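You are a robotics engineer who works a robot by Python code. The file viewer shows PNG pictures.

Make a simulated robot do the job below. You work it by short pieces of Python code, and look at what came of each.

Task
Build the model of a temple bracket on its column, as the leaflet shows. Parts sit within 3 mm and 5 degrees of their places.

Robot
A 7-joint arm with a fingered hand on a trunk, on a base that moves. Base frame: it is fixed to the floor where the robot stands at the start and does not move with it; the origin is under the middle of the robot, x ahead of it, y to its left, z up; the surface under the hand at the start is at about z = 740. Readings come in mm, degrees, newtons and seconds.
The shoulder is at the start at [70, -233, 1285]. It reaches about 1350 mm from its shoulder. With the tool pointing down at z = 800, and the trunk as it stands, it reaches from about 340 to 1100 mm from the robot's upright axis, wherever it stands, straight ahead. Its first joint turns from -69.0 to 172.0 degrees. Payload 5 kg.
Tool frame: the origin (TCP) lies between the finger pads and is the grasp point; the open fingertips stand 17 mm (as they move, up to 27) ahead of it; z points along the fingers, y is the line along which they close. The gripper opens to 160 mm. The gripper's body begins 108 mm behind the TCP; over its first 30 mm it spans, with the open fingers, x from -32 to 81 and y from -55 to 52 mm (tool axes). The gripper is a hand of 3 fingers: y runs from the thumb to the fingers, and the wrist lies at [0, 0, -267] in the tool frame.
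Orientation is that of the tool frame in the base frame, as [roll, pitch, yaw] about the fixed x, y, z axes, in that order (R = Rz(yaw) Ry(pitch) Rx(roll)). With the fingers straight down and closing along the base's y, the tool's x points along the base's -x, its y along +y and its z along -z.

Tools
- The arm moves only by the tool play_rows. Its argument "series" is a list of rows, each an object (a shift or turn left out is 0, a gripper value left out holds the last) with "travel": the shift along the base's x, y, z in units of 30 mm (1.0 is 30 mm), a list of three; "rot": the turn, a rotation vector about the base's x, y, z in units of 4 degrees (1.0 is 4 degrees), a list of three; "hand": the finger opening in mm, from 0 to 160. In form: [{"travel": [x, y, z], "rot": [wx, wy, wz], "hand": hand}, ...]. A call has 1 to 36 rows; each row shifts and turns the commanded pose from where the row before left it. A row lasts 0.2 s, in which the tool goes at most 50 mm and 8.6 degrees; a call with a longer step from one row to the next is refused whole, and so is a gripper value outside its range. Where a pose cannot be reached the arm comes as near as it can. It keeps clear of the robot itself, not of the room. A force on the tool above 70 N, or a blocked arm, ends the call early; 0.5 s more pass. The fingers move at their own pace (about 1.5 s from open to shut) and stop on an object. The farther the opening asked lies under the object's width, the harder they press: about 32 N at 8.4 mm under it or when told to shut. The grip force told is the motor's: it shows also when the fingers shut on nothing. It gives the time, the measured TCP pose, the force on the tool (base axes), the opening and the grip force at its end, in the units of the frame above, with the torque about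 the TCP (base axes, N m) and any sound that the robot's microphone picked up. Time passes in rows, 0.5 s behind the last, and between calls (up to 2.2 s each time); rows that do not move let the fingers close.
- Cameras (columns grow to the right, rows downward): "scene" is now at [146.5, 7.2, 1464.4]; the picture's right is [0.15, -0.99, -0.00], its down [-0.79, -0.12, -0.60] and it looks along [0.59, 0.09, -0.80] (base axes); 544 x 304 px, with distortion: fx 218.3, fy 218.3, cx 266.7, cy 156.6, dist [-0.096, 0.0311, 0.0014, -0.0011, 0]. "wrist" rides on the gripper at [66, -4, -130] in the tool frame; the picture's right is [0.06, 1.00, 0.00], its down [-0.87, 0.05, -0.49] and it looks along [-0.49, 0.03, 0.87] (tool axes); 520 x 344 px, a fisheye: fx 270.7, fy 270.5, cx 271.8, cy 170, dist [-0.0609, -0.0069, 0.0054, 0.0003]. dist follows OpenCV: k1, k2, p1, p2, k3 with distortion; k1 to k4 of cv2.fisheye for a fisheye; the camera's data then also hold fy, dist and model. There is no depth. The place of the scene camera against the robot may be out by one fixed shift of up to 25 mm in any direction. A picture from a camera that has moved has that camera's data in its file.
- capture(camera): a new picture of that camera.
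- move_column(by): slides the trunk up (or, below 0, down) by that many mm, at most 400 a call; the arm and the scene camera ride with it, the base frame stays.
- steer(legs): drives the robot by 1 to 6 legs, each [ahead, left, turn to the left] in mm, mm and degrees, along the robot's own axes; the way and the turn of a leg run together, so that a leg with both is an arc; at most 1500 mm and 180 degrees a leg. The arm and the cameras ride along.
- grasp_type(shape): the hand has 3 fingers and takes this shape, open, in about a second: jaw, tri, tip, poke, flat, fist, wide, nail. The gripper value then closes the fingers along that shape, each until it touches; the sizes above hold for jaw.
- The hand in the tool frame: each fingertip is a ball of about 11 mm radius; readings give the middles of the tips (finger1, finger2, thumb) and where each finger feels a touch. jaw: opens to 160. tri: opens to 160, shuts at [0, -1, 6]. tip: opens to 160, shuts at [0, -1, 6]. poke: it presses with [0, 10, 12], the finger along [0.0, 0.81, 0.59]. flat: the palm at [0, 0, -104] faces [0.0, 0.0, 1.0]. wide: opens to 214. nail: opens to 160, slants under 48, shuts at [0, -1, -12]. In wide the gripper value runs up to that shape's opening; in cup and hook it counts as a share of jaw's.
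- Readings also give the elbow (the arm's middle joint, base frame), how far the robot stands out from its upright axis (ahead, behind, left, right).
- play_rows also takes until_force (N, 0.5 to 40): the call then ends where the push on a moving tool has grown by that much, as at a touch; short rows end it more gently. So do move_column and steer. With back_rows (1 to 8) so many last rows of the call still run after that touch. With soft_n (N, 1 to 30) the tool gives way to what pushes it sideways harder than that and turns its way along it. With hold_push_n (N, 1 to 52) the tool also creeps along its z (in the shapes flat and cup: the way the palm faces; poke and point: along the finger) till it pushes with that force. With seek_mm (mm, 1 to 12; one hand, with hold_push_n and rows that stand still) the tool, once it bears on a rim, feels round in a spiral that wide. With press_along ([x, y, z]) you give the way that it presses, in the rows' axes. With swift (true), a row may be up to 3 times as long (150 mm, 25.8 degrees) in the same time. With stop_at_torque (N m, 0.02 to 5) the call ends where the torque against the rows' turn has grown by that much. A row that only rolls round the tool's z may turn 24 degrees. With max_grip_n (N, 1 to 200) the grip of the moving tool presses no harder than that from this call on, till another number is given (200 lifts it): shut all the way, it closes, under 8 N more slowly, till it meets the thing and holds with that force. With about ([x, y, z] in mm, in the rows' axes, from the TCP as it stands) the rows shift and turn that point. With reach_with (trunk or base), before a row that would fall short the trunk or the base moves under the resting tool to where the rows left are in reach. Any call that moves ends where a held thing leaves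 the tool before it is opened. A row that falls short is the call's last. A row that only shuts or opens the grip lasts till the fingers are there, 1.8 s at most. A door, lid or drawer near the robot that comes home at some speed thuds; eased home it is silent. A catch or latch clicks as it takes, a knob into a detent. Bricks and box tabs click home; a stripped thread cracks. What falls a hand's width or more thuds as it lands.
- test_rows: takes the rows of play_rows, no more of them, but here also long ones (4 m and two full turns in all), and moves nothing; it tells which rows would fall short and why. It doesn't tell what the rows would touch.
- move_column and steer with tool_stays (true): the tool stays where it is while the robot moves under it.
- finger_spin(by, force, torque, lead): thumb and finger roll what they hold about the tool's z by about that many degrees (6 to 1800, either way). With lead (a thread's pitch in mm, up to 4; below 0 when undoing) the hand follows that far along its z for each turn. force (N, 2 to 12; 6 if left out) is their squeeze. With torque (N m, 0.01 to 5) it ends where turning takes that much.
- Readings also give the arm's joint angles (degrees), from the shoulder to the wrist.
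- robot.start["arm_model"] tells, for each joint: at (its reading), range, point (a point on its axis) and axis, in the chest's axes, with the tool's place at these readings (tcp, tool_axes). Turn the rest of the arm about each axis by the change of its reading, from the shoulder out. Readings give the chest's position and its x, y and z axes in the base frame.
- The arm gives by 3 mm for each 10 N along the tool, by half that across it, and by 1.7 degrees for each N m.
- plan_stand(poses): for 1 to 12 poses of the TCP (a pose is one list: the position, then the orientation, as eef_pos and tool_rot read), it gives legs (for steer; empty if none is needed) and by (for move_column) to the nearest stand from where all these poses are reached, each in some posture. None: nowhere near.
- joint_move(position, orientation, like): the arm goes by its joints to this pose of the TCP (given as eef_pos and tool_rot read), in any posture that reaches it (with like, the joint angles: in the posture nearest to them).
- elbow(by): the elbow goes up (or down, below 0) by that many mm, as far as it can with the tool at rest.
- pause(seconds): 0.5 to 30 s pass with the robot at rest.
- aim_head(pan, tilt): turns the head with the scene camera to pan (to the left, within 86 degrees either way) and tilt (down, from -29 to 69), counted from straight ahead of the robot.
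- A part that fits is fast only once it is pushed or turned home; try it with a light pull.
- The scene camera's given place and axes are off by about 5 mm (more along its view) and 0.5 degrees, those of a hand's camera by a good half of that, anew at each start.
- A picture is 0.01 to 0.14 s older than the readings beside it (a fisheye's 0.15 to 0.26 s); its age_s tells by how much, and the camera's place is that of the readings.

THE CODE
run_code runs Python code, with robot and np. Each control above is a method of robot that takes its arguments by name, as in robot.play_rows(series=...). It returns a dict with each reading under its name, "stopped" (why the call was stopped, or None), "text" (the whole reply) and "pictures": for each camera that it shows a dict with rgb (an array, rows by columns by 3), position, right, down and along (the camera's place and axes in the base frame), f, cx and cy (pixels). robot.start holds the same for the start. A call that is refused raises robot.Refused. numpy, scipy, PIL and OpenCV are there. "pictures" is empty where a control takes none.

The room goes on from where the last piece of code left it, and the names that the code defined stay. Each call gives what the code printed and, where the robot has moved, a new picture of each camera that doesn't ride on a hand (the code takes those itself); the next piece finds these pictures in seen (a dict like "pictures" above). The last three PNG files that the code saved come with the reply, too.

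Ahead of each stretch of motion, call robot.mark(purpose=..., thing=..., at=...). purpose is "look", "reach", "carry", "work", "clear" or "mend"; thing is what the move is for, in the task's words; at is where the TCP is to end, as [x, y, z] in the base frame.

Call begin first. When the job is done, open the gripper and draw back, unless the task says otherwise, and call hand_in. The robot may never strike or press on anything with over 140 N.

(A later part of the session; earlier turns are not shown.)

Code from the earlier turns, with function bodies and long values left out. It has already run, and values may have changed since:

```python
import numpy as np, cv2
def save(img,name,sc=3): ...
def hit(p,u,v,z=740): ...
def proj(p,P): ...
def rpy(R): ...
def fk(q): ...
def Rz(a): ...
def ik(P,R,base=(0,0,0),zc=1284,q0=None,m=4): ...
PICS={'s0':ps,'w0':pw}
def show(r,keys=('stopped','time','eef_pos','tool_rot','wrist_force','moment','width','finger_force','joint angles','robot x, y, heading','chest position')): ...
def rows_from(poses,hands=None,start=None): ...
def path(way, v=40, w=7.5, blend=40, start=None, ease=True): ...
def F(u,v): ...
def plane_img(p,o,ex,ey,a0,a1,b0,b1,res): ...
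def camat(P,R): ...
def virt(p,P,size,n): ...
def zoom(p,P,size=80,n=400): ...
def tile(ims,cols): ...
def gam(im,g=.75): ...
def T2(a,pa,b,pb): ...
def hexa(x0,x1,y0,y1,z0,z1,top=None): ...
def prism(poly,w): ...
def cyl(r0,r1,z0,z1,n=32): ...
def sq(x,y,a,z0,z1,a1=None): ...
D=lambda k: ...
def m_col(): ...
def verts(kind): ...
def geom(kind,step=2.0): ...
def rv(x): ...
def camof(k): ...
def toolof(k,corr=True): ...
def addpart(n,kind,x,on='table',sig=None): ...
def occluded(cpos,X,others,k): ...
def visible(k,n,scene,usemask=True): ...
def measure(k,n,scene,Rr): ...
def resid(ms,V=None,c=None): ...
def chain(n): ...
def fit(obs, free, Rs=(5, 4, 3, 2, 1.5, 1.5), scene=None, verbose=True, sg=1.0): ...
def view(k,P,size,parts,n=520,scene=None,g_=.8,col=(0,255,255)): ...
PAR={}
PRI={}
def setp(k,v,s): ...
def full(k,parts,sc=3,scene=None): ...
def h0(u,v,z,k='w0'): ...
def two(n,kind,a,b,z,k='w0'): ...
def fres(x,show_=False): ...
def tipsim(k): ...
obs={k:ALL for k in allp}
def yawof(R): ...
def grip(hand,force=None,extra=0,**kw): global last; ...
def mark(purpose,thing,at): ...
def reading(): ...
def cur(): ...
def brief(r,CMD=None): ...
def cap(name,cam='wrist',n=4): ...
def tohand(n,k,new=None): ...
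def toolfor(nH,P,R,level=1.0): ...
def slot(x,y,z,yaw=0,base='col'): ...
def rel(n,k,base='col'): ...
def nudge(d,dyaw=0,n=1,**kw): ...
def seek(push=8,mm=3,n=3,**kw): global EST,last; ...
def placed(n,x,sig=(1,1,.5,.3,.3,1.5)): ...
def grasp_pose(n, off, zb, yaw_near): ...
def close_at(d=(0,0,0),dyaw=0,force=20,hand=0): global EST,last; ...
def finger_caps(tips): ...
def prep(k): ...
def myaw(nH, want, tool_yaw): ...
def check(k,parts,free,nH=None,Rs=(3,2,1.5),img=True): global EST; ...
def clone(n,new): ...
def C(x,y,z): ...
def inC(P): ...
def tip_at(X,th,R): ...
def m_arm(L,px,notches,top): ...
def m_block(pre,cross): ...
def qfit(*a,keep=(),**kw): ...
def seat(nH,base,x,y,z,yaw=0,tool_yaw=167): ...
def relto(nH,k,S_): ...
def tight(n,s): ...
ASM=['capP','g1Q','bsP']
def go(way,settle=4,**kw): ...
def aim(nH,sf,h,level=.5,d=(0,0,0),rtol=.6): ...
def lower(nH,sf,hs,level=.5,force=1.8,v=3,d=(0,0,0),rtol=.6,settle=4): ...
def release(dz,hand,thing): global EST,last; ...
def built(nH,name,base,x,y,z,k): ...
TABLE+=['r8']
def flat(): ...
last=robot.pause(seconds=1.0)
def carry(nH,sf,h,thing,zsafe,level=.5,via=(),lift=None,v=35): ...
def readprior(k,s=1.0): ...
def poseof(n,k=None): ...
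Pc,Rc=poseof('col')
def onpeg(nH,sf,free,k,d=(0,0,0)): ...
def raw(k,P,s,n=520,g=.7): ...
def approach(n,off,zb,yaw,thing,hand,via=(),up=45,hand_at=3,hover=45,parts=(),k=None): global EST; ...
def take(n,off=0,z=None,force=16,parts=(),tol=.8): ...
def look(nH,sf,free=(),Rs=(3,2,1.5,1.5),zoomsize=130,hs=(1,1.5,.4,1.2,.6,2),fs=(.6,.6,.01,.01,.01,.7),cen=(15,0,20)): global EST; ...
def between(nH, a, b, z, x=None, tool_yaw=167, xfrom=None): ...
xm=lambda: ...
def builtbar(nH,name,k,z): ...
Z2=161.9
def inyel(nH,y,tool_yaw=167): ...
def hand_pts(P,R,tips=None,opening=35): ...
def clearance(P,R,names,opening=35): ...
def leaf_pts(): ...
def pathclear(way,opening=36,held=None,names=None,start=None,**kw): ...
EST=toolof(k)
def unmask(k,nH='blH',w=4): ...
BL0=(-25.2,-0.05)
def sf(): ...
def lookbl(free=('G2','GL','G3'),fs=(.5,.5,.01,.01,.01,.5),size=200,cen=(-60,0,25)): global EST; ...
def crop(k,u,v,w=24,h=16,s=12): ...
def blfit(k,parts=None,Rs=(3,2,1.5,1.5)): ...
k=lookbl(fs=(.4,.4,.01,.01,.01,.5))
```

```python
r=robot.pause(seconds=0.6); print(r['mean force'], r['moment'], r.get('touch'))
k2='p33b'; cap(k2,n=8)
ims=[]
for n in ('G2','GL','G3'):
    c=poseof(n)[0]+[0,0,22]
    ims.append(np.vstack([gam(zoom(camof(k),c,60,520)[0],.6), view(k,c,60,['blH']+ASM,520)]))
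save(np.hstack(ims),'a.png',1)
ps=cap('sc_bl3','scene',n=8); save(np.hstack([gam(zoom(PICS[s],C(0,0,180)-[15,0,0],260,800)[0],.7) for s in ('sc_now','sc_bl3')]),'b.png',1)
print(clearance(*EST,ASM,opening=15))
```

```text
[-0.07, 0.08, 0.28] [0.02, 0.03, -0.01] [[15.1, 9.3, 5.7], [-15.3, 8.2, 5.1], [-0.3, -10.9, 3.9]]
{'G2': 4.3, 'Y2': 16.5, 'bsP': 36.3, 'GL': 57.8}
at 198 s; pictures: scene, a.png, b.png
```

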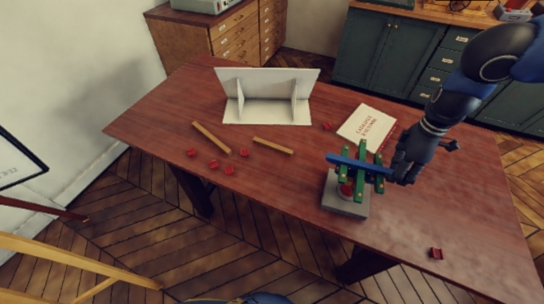

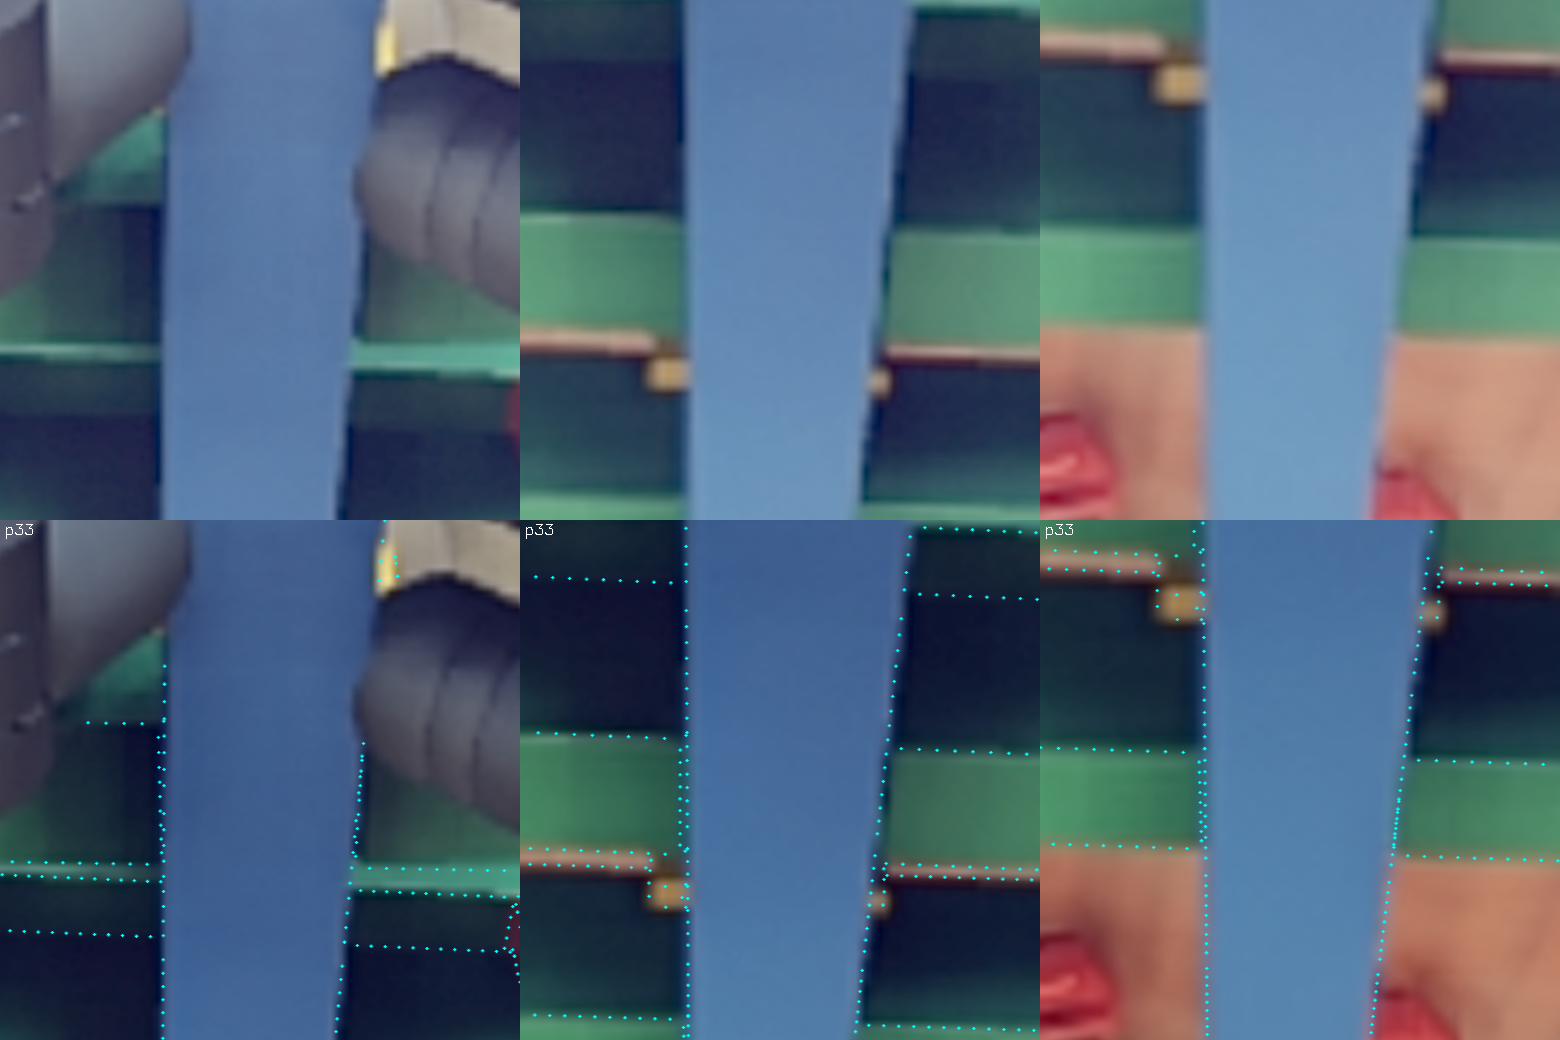

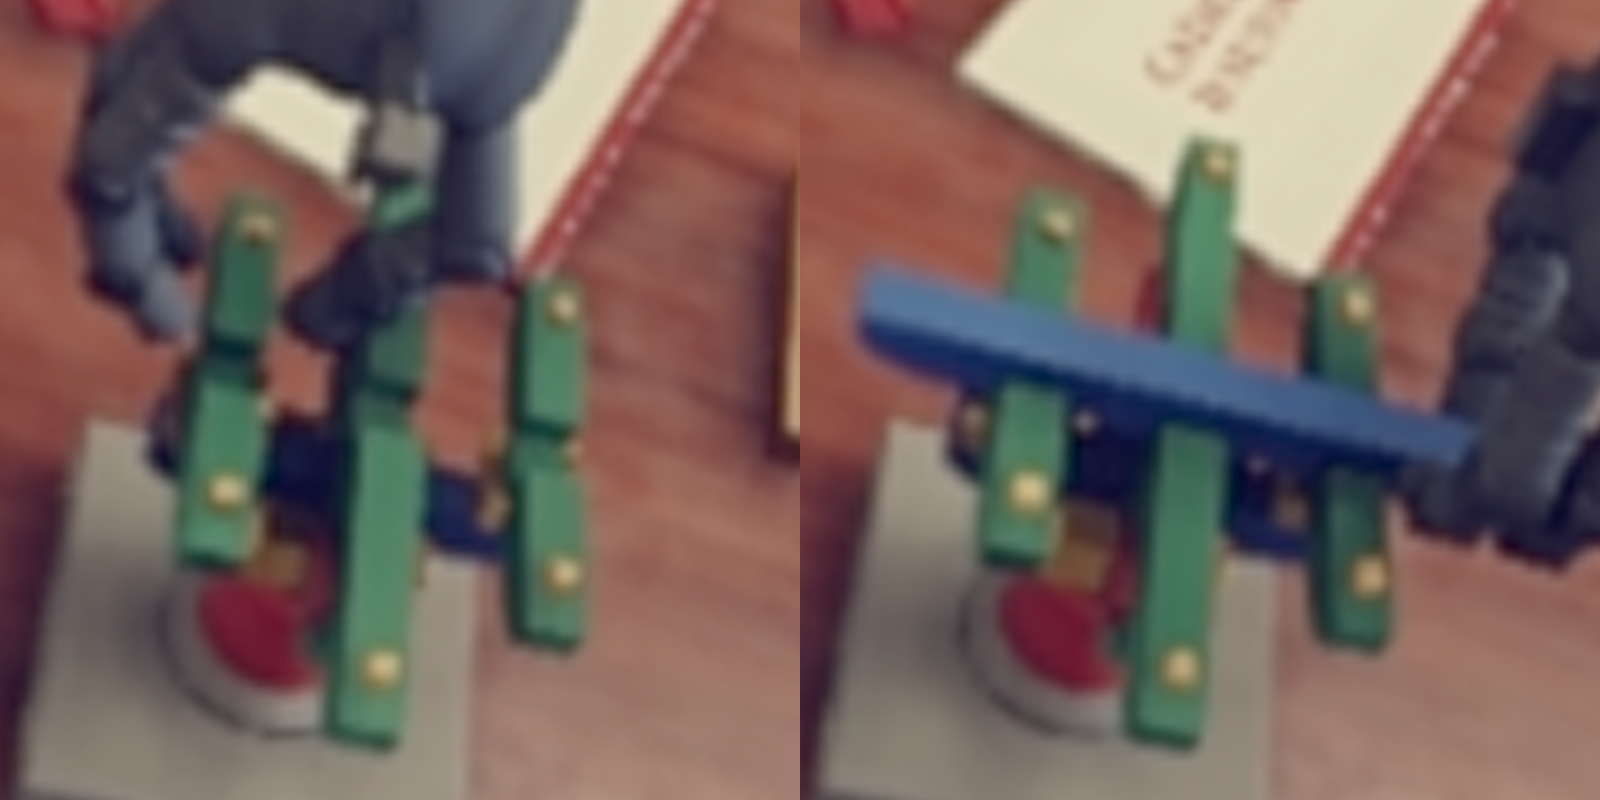

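```python
k2='p33b'; parts=['blH']+ASM+TABLE; obs[k2]=parts; blfit(k2)
PRI['pic_'+k2]=(PRI['pic_'+k2][0],np.array([1.5,1.5,1.2,.08,.08,.08]))
fit({k2:ASM+TABLE},['pic_'+k2],Rs=(5,3.5,2.5,1.5),verbose=False,scene={k2:parts}); EST=toolof(k2)
print(np.round(relto('blH',k2,sf()),2))
def strip(k,y,z,x0=-22,x1=22,dy=7,s=16):
    xs=np.arange(x1,x0,-1/s); ys=np.arange(y-dy,y+dy,1/s); X,Y=np.meshgrid(xs,ys)
    pts=Pc+np.stack([X.ravel(),Y.ravel(),np.full(X.size,z)],1)@Rc.T
    uv=proj(camof(k),pts).reshape(*X.shape,2).astype(np.float32)
    return cv2.remap(PICS[k]['rgb'],uv[...,0],uv[...,1],cv2.INTER_CUBIC),xs
rows=[]
for kk in ['p29','p30','p31','p32','p33','p33b']:
    r_=[]
    for n in ('G2','GL','G3'):
        im,xs=strip(kk,PAR[n][1],Z2+25.6,-16,16,5); im=gam(im,.7).copy()
        for x in (-10,10): cv2.line(im,(int((16-x)*16),0),(int((16-x)*16),12),(255,255,0),1)
        r_.append(im); r_.append(np.full((im.shape[0],6,3),255,np.uint8))
    rows.append(np.hstack(r_)); rows.append(np.full((4,rows[-1].shape[1],3),255,np.uint8))
save(np.vstack(rows),'a.png',1)
```

```text
blH [-92.1   -0.41 -25.46   0.1   -0.55 180.76]
[ 0.04  0.07 14.46  0.27 -0.05  0.03]
at 198 s; pictures: a.png
```

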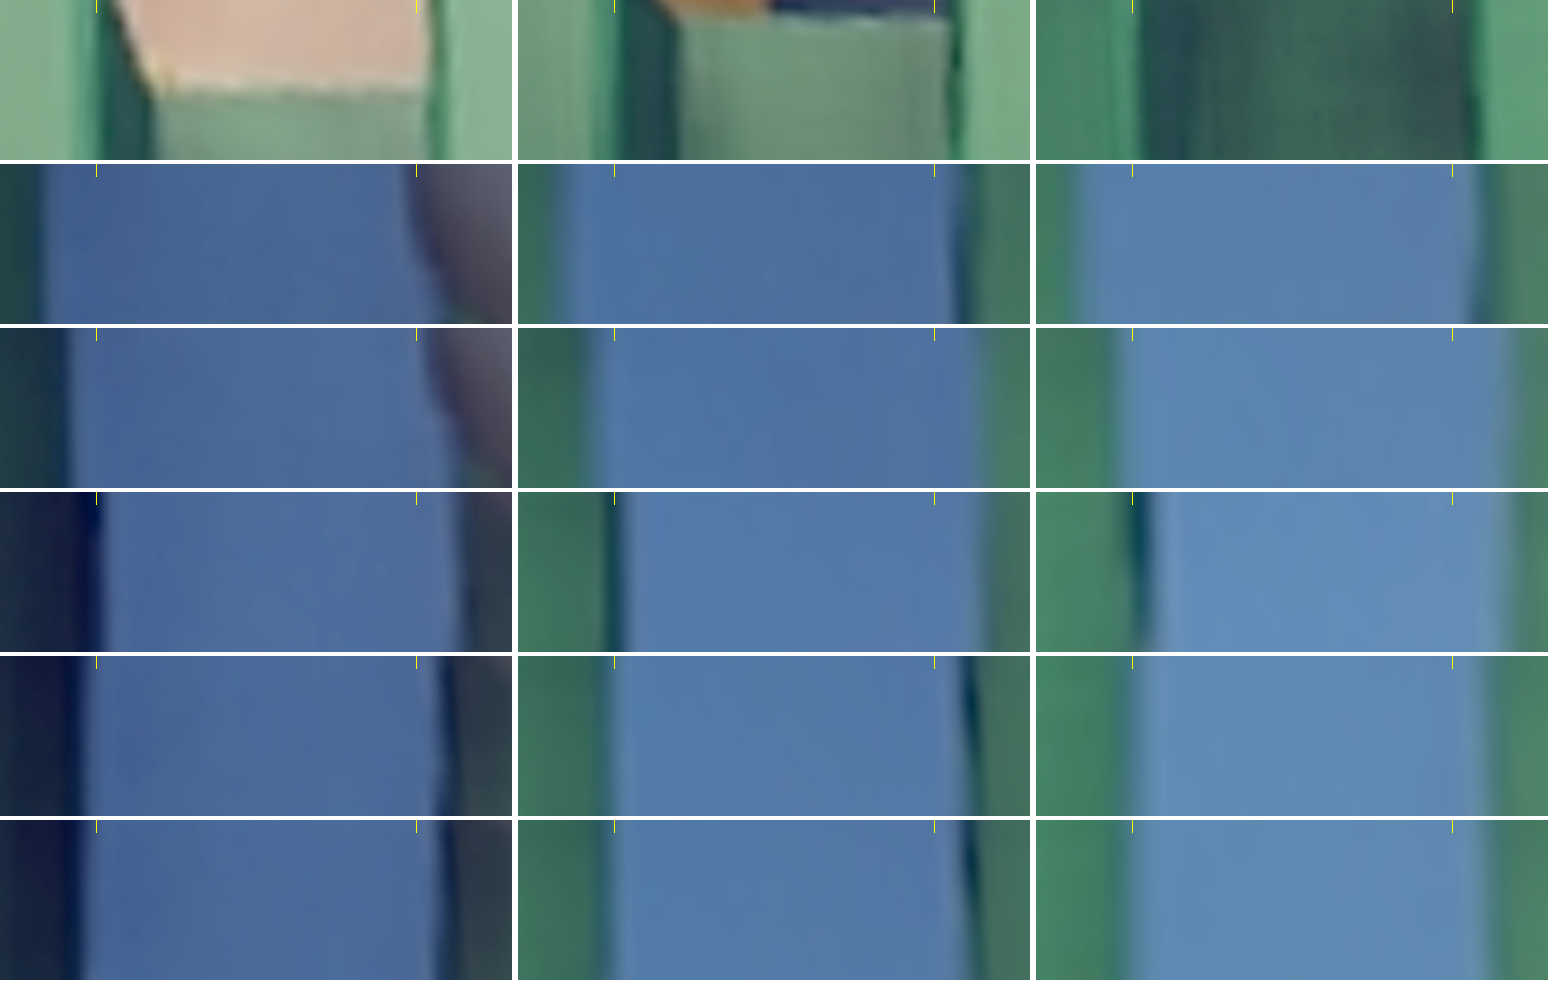

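```python
ps=cap('sc_bl4','scene',n=24)
r=rel('blH','p33b'); print(r)
addpart('BLt','bl',[r[0],r[1],r[2],0,0,r[5]],'col',[.3,2,.5,.3,.3,.3])
print(PAR['sc6'],PRI['sc6'])
sc_save=(PAR['sc6'].copy(),PRI['sc6'])
ks='sc_bl4'; parts=ASM+['col','BLt']
PRI['sc6']=(PAR['sc6'].copy(),np.array([8,8,8,.01,.01,.01]))
fit({ks:['G2','GL','G3','col']},['sc6'],Rs=(3,2,1.5,1.5),scene={ks:parts})
fit({ks:['G2','GL','G3']},['sc6'],Rs=(1.5,1.5),scene={ks:parts})
fit({ks:['BLt']},['BLt'],Rs=(1.5,1.5,1.5),scene={ks:parts})
save(np.hstack([view(ks,C(0,0,185),260,parts,800),gam(zoom(camof(ks),C(0,0,185),260,800)[0],.7)]),'a.png',1)
```

```text
[ -0.39   0.99 176.36   0.27   0.01  90.4 ]
[20.  0.  0.  0.  0.  0.] (array([20.,  0.,  0.,  0.,  0.,  0.]), array([15. , 15. , 15. ,  0.6,  0.6,  0.6]))
n 1245 wsum 160 med|e| 0.19
  sc6 [22.75, -3.52, -1.12, 0.0, 0.0, 0.0] +- [1.76, 1.38, 3.06, 0.01, 0.01, 0.01]
n 808 wsum 103 med|e| 0.19
  sc6 [20.9, -2.53, 0.93, 0.0, 0.0, 0.0] +- [2.75, 1.92, 4.15, 0.01, 0.01, 0.01]
n 315 wsum 85 med|e| 0.28
  BLt [-0.53, 0.92, 176.05, 0.07, -0.07, 90.31] +- [0.28, 1.36, 0.42, 0.28, 0.29, 0.27]
at 198 s; pictures: a.png
```

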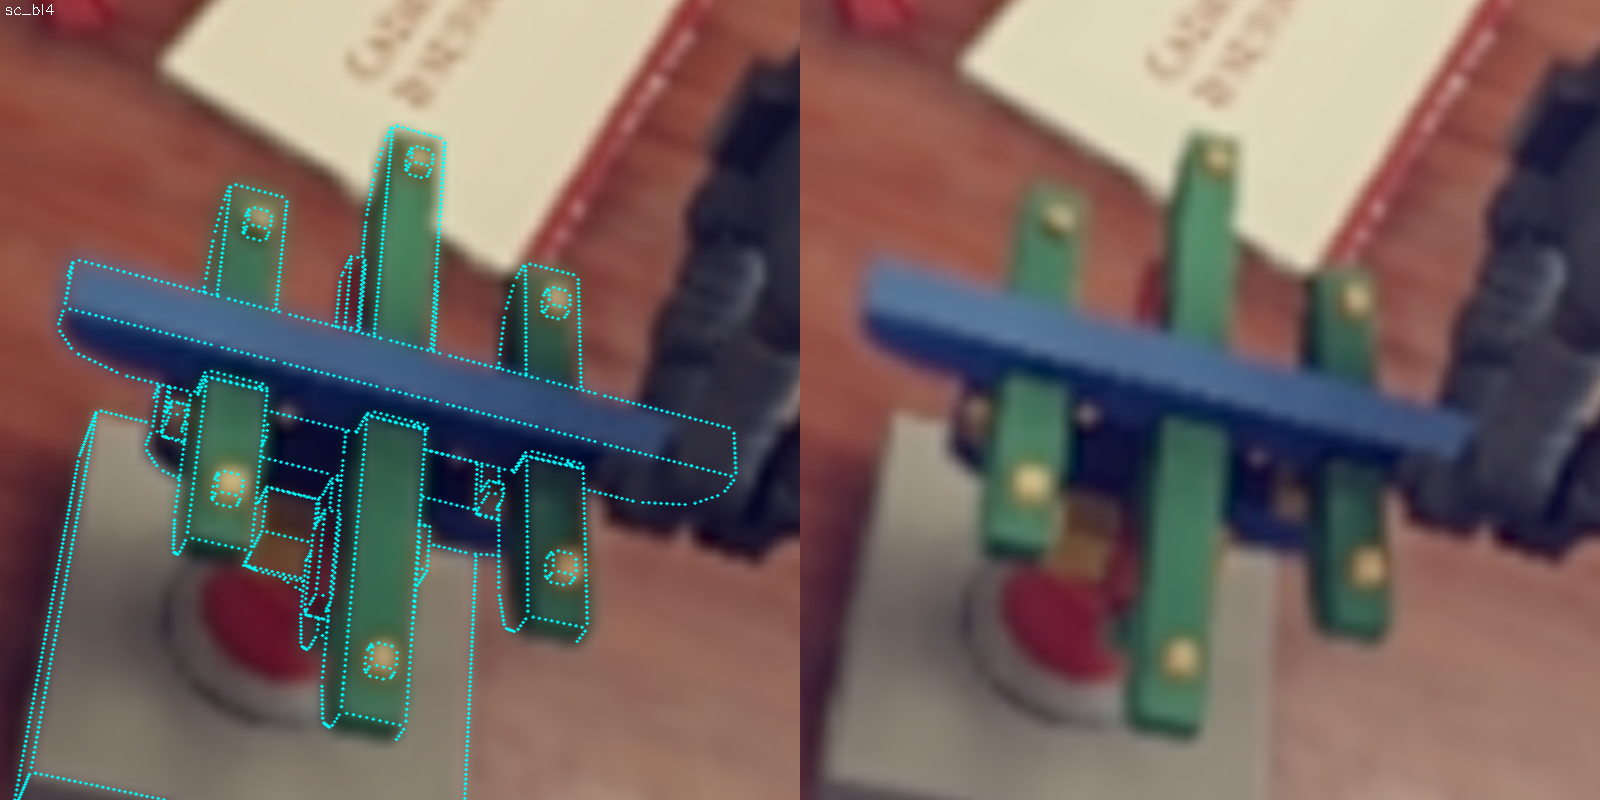

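```python
for kk in ['blb','blc','p30','p31','p32','p33','p33b']: print(kk,PICS[kk]['tips'],np.round(PICS[kk]['eef'][0],1))
sv={n:PAR[n].copy() for n in ASM}
for ks_ in ['sc_now','sc_bl2','sc_bl4']:
    for n in ASM: PAR[n][:]=sv[n]
    parts=ASM+['col']+(['BLt'] if ks_=='sc_bl4' else [])
    p=camof(ks_); out=[]
    for n,xs in (('G3',(-54.05,54.05)),('GL',(-102.05,102.05)),('G2',(-54.05,54.05))):
        for x in xs:
            P,R=poseof(n); Q=P+R@[x,0,25.6+5]
            im,v=zoom(p,Q,24,96); im=im.astype(float); w=np.clip(im[...,0]-np.percentile(im[...,0],99.5)*.72,0,None)
            g=np.hypot(*np.meshgrid(np.arange(96)-47.5,np.arange(96)-47.5)); w[g>26]=0
            yy,xx=np.mgrid[:96,:96]; u,v_=(w*xx).sum()/w.sum(),(w*yy).sum()/w.sum()
            out.append(np.round(inC(hit(v,u,v_,Q[2]))[:2],1).tolist())
    print(ks_,out)
ims=[np.vstack([gam(cv2.resize(PICS[kk]['rgb'][100:200,200:340],None,fx=3.7,fy=3.7,interpolation=cv2.INTER_CUBIC),.6)]) for kk in ['p31','p32','p33b']]
d=np.clip(128+3*(PICS['p33b']['rgb'].astype(float)-PICS['p32']['rgb']),0,255).astype(np.uint8)
save(np.hstack(ims),'a.png',1); save(d,'b.png',3)
```

```text
blb [[15.0, 17.4, 5.7], [-15.4, 17.1, 5.7], [-0.2, -19.4, 3.9]] [1101.2    1.5  766.8]
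blc [[15.0, 17.4, 5.7], [-15.4, 17.1, 5.7], [-0.2, -19.4, 3.9]] [1099.    -2.9  806.6]
p30 [[14.9, 15.4, 5.5], [-15.4, 17.1, 5.7], [-0.2, -19.4, 3.9]] [ 638.  -127.3  961.1]
p31 [[14.9, 15.4, 5.5], [-15.4, 17.1, 5.7], [-0.2, -19.4, 3.9]] [ 637.  -125.9  956.4]
p32 [[15.6, 17.1, 5.7], [-15.4, 17.1, 5.7], [-0.2, -19.4, 3.9]] [ 636.5 -124.4  942.6]
p33 [[14.6, 15.8, 5.7], [-15.0, 16.6, 5.5], [-0.2, -19.4, 3.9]] [ 636.2 -125.5  940.2]
p33b [[14.6, 15.8, 5.7], [-15.0, 16.6, 5.5], [-0.2, -19.4, 3.9]] [ 636.2 -125.5  940.2]
sc_now [[54.7, 54.0], [-53.2, 53.6], [-101.4, 0.9], [106.1, 2.6], [-53.6, -55.4], [54.6, -53.8]]
sc_bl2 [[55.2, 54.1], [-54.3, 53.8], [-102.1, 1.2], [101.7, 2.0], [-55.1, -55.2], [53.4, -53.6]]
sc_bl4 [[55.6, 54.3], [-53.2, 52.9], [-102.0, 1.4], [102.2, 1.6], [-54.6, -57.4], [54.8, -51.2]]
at 198 s; pictures: a.png, b.png
```

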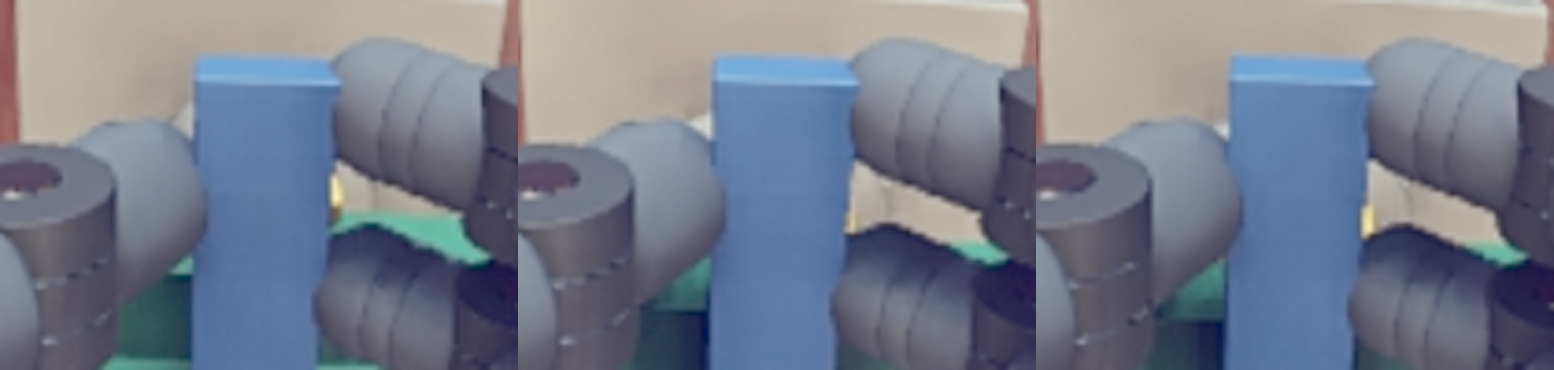

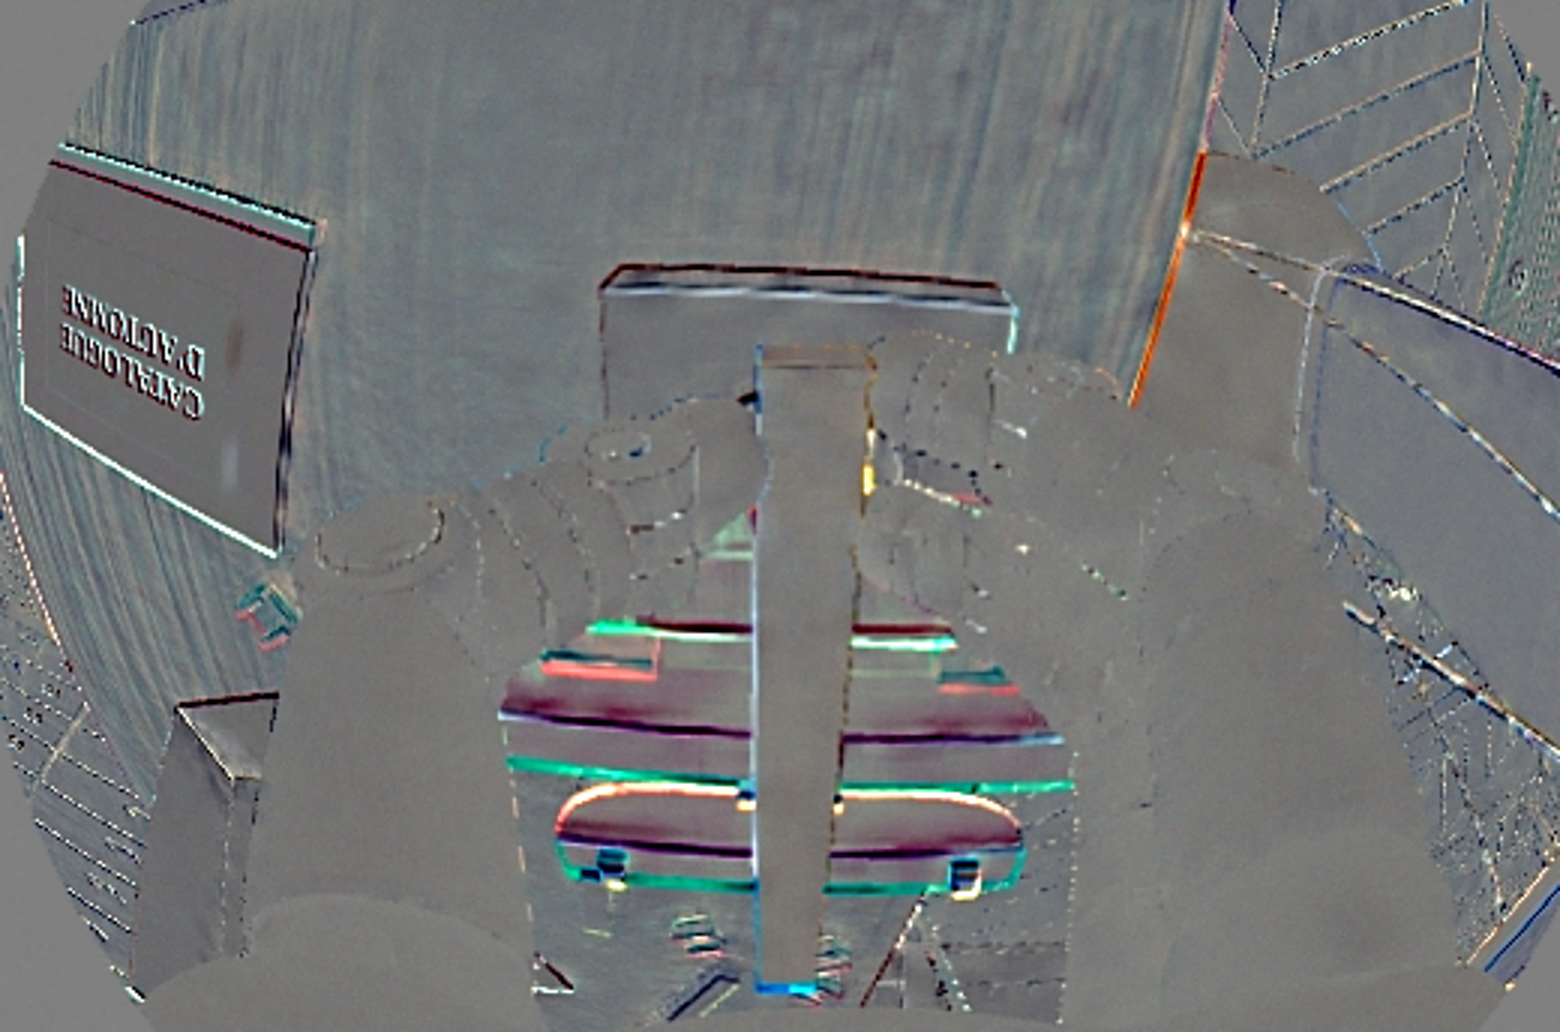

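```python
PAR['G2'][5]=3.0; PAR['G3'][5]=180.8
for n,x in (('G2',-.7),('GL',-1.0),('G3',-1.0)): PAR[n][0]=x
def sf(): return C(-1.0,1.0,Z2), Rz(yawof(Rc)+90.2)
nudge(Rc@[-1.0,0,1.2])
k=lookbl(fs=(.05,.4,.01,.01,.01,.5))
def strips(ks,z=Z2+25.6):
    rows=[]
    for kk in ks:
        r_=[]
        for n in ('G2','GL','G3'):
            im,xs=strip(kk,PAR[n][1],z,-16,16,7); im=gam(im,.6).copy()
            for x in (-10,10): cv2.line(im,(int((16-x)*16),0),(int((16-x)*16),12),(255,255,0),1)
            r_.append(im); r_.append(np.full((im.shape[0],6,3),255,np.uint8))
        rows.append(np.hstack(r_)); rows.append(np.full((4,rows[-1].shape[1],3),255,np.uint8))
    save(np.vstack(rows),'a.png',1)
strips(['p32','p33b',k])
```

```text
t=199.3 stop=None read=[ 636.  -125.9  941.9] yaw=256.88 tilt=[0.21, 0.69] F=[0.2, -0.3, -1.0] M=[-0.1, 0.0, 0.02] w=17.4 grip=29.5 err=[ 0.5  0.7 -0.5] [-0.14, -0.13, -0.02]
  > mean force: [-0.05, 0.19, -0.57]
  > touch: [[15.4, 9.8, 6.0], [-14.4, 9.9, 4.4], [0.2, -11.1, 4.1]]
blH [-92.1   -0.42 -26.49  -0.01  -0.53 180.75]
n 2148 wsum 888 med|e| 0.25
  blH [-92.1, -0.42, -26.49, -0.01, -0.53, 180.75] +- [0.05, 0.48, 0.01, 1.09, 0.28, 0.08]
  G2 [-0.7, -53.18, 161.9, 0.0, 0.0, 3.39] +- [0.05, 0.2, 0.01, 0.01, 0.01, 0.33]
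  GL [-1.0, 1.34, 161.9, 0.0, 0.0, 0.06] +- [0.05, 0.18, 0.01, 0.01, 0.01, 0.18]
  G3 [-1.0, 54.6, 161.9, 0.0, 0.0, 180.99] +- [0.05, 0.22, 0.01, 0.01, 0.01, 0.23]
  pic_p34 [-0.26, -0.85, 1.26, 0.02, 0.1, 0.02] +- [0.26, 0.26, 0.23, 0.04, 0.05, 0.04]
p34 held vs seat [ 0.25 -0.27 14.77  0.21 -0.03  0.17]
  notch over G2 [ 0.3  -0.14 14.58]
  notch over GL [ 0.25 -0.61 14.77]
  notch over G3 [-0.09  0.17 14.97]
at 199 s; pictures: scene, b.png, a.png
```

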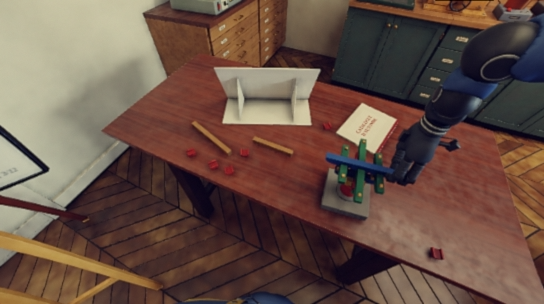

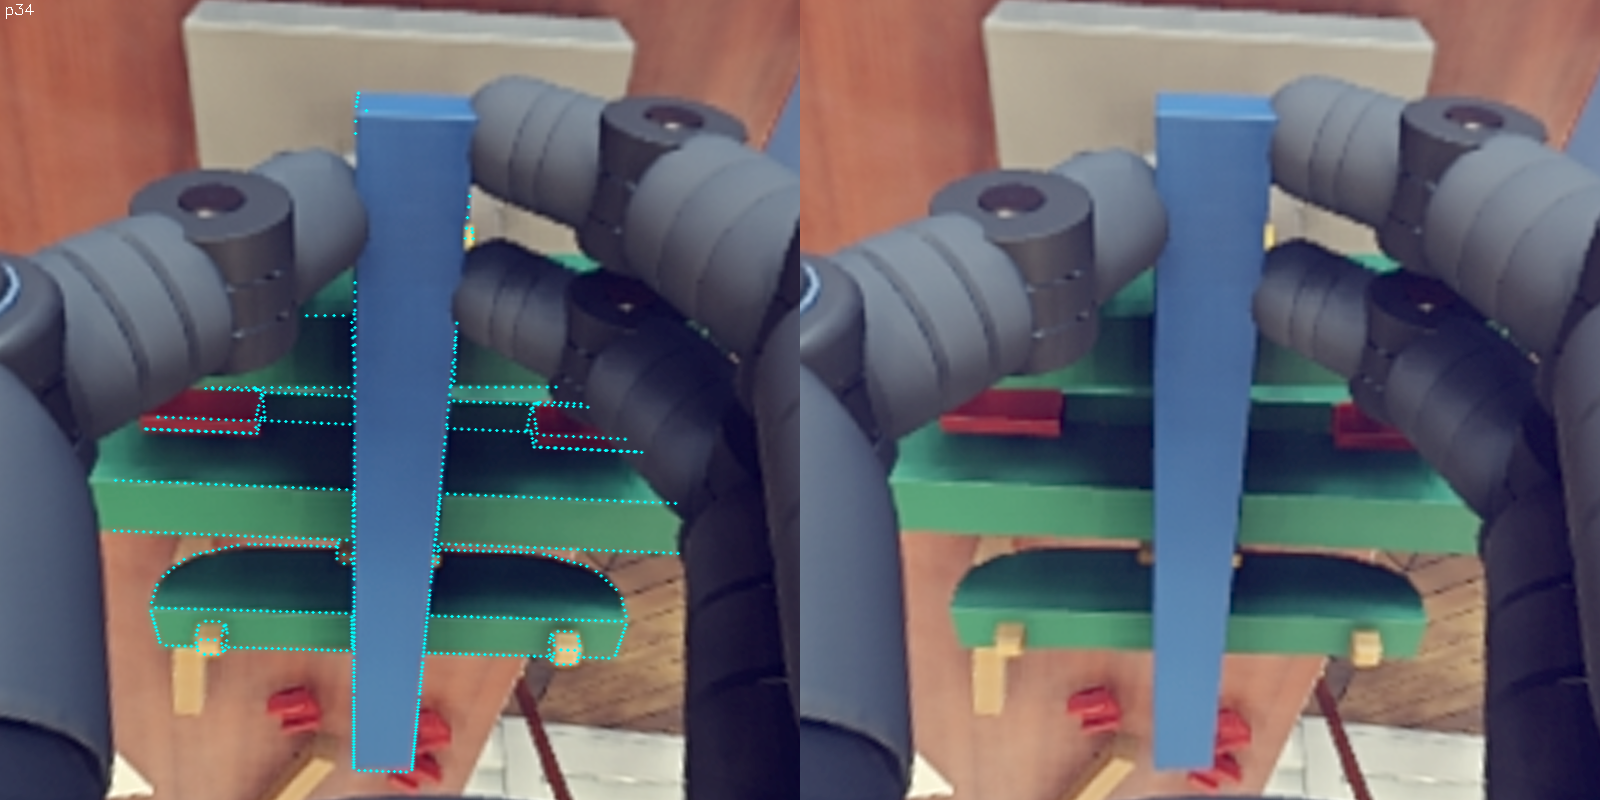

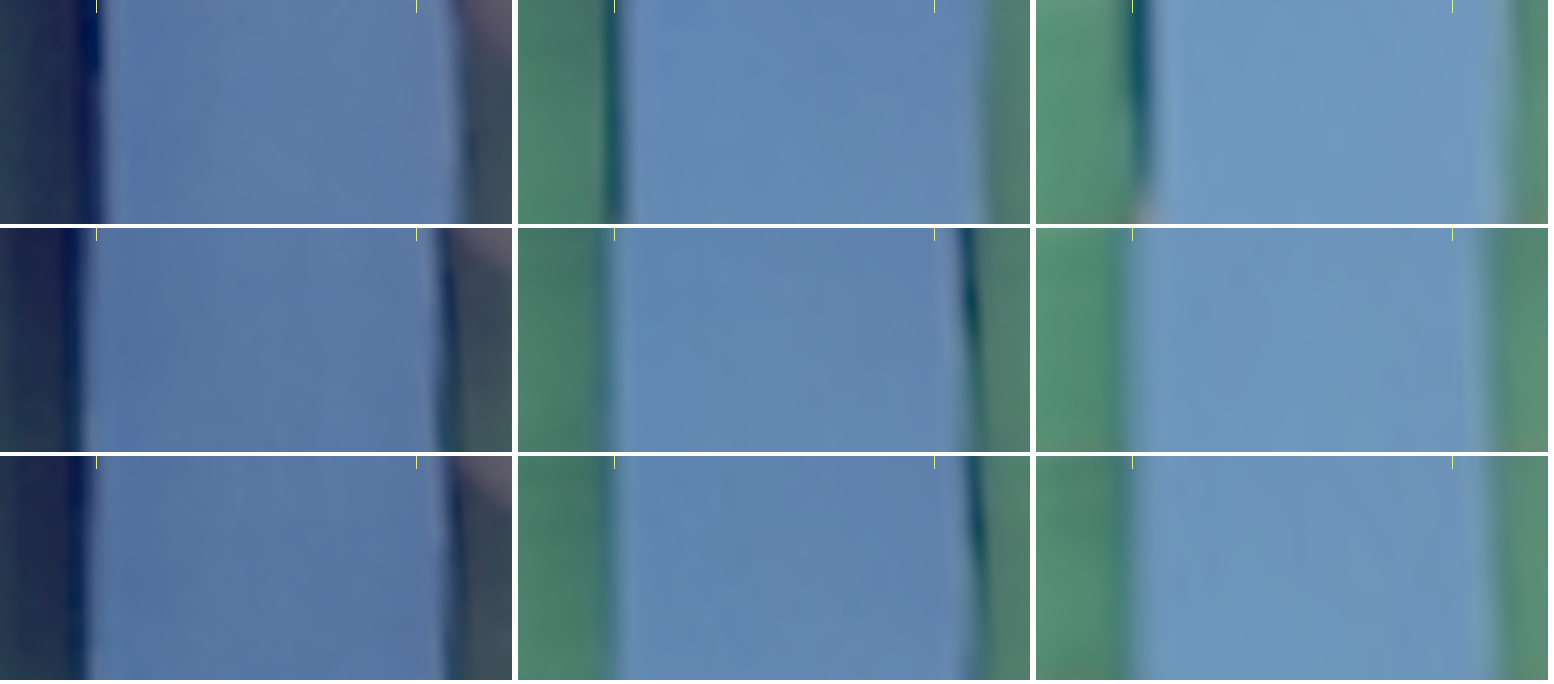

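```python
lower('blH',sf,[14.4,9.5],level=1,v=1.5,rtol=.8,d=(-.35,0,0),force=2.2)
r=robot.pause(seconds=0.5) if last['stopped'] else last; print(r['mean force'],r['moment'])
k=lookbl(fs=(.3,.4,.01,.01,.01,.8))
strips(['p32','p34',k])
```

```text
t=200.6 stop=stopped in row 4: the force on the tool changed by as much as was asked; the commanded pose now lies on the row's line, as far along as the tool got read=[ 635.6 -126.1  940.9] yaw=256.91 tilt=[0.2, 0.72] F=[-0.7, 0.1, -0.3] M=[-0.01, 0.01, -0.03] w=17.4 grip=30.1 err=[0.2 0.4 3.6] [-0.0, -0.04, 0.04]
  > touch: [[15.7, 8.4, 6.1], [-14.9, 9.4, 5.1], [-0.2, -10.8, 4.0]]
  > stopped in row 4: the force on the tool changed by as much as was asked; the commanded pose now lies on the row's line, as far along as the tool got
[0.09, 0.13, -0.16] [-0.06, 0.01, -0.01]
blH [-92.1   -0.24 -26.63  -0.02  -0.51 180.62]
n 2156 wsum 885 med|e| 0.25
  blH [-92.1, -0.24, -26.63, -0.02, -0.51, 180.62] +- [0.05, 0.48, 0.01, 1.1, 0.27, 0.08]
  G2 [-0.83, -53.05, 161.9, 0.0, 0.0, 2.83] +- [0.24, 0.23, 0.01, 0.01, 0.01, 0.41]
  GL [-1.02, 1.23, 161.9, 0.0, 0.0, 0.15] +- [0.27, 0.18, 0.01, 0.01, 0.01, 0.18]
  G3 [-1.05, 54.57, 161.9, 0.0, 0.0, 180.78] +- [0.21, 0.22, 0.01, 0.01, 0.01, 0.26]
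  pic_p35 [0.02, -1.23, -0.01, -0.01, 0.11, -0.03] +- [0.31, 0.27, 0.23, 0.05, 0.06, 0.04]
p35 held vs seat [-0.46 -0.48 13.1   0.25  0.01  0.05]
  notch over G2 [-0.4  -0.49 12.87]
  notch over GL [-0.44 -0.72 13.1 ]
  notch over G3 [-0.66 -0.   13.33]
at 201 s; pictures: scene, b.png, a.png
```

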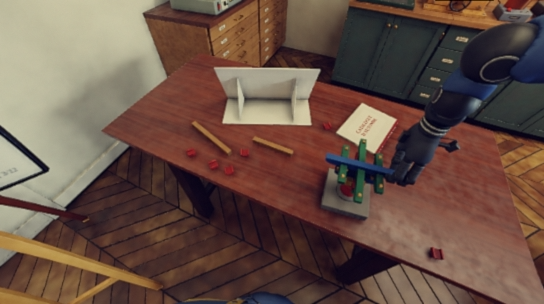

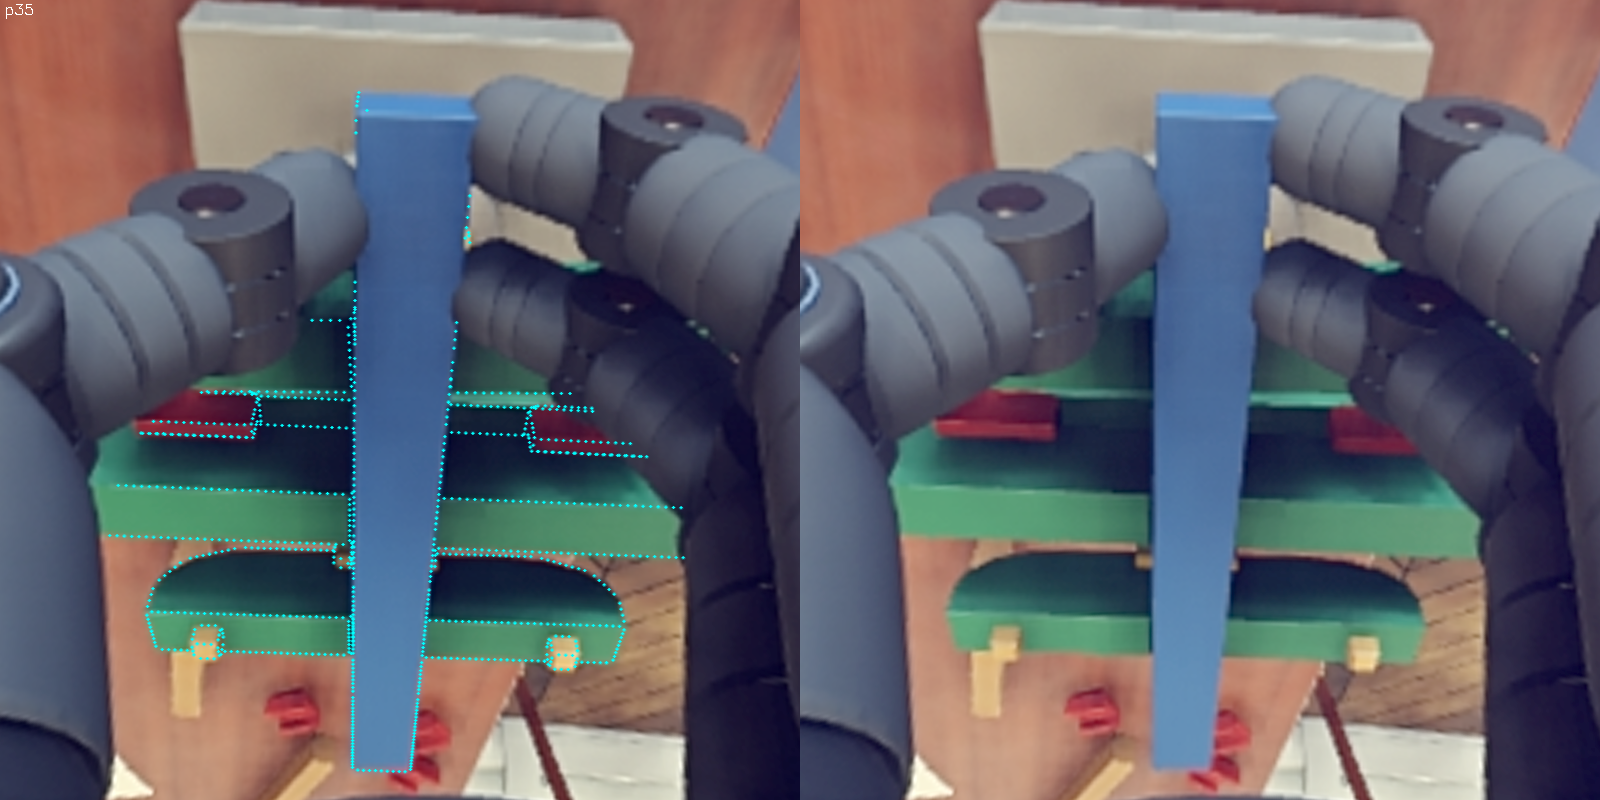

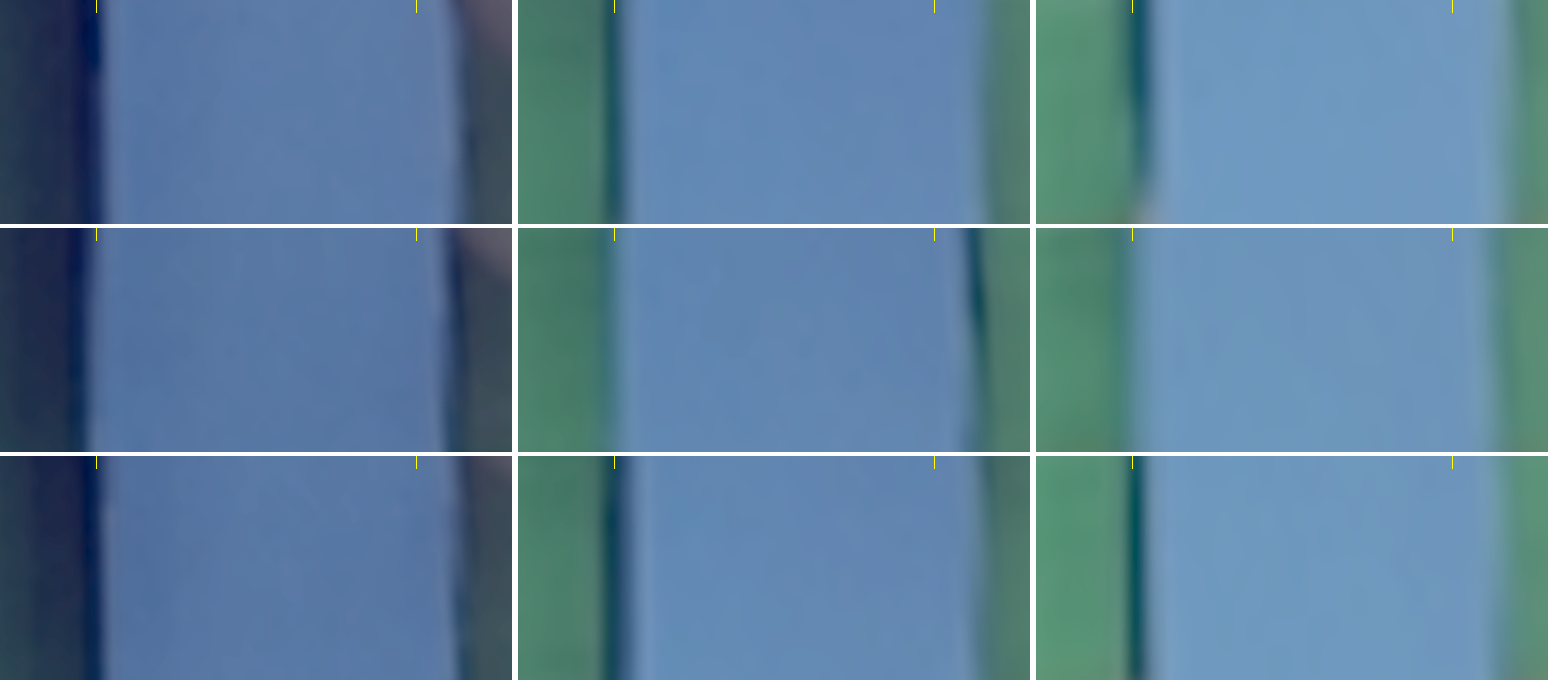

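```python
P,R=cur()
mark('work','long blue arm',toolfor('blH',*sf(),1)[0])
go([(P+Rc@[-.1,.9,.3],R)],v=1,ease=False,settle=3)
k=lookbl(fs=(.3,.4,.01,.01,.01,1.5))
strips(['p34','p35',k])
```

```text
t=202.1 stop=None read=[ 634.4 -125.   940.6] yaw=256.85 tilt=[0.17, 0.73] F=[0.5, -1.1, -0.1] M=[-0.04, -0.01, -0.02] w=17.4 grip=29.8 err=[-0.9  1.  -0.8] [-0.02, -0.04, -0.04]
  > mean force: [0.39, -0.53, -0.38]
  > touch: [[15.6, 8.6, 5.8], [-15.3, 9.2, 5.2], [0.4, -10.8, 4.6]]
blH [-92.1   -0.21 -26.53  -0.    -0.48 180.62]
n 2183 wsum 869 med|e| 0.24
  blH [-92.1, -0.21, -26.53, -0.0, -0.48, 180.62] +- [0.05, 0.48, 0.01, 1.1, 0.27, 0.08]
  G2 [-0.92, -53.03, 161.9, 0.0, 0.0, 1.06] +- [0.26, 0.22, 0.01, 0.01, 0.01, 0.47]
  GL [-1.05, 1.24, 161.9, 0.0, 0.0, -0.06] +- [0.25, 0.19, 0.01, 0.01, 0.01, 0.19]
  G3 [-1.16, 54.71, 161.9, 0.0, 0.0, 179.91] +- [0.21, 0.22, 0.01, 0.01, 0.01, 0.25]
  pic_p36 [1.48, -1.2, -0.03, -0.01, 0.07, 0.08] +- [0.32, 0.27, 0.23, 0.05, 0.06, 0.04]
p36 held vs seat [-0.96  0.19 13.22  0.29 -0.    0.04]
  notch over G2 [-0.81  0.18 12.95]
  notch over GL [-0.91 -0.04 13.22]
  notch over G3 [-1.03  0.53 13.49]
at 202 s; pictures: scene, b.png, a.png
```

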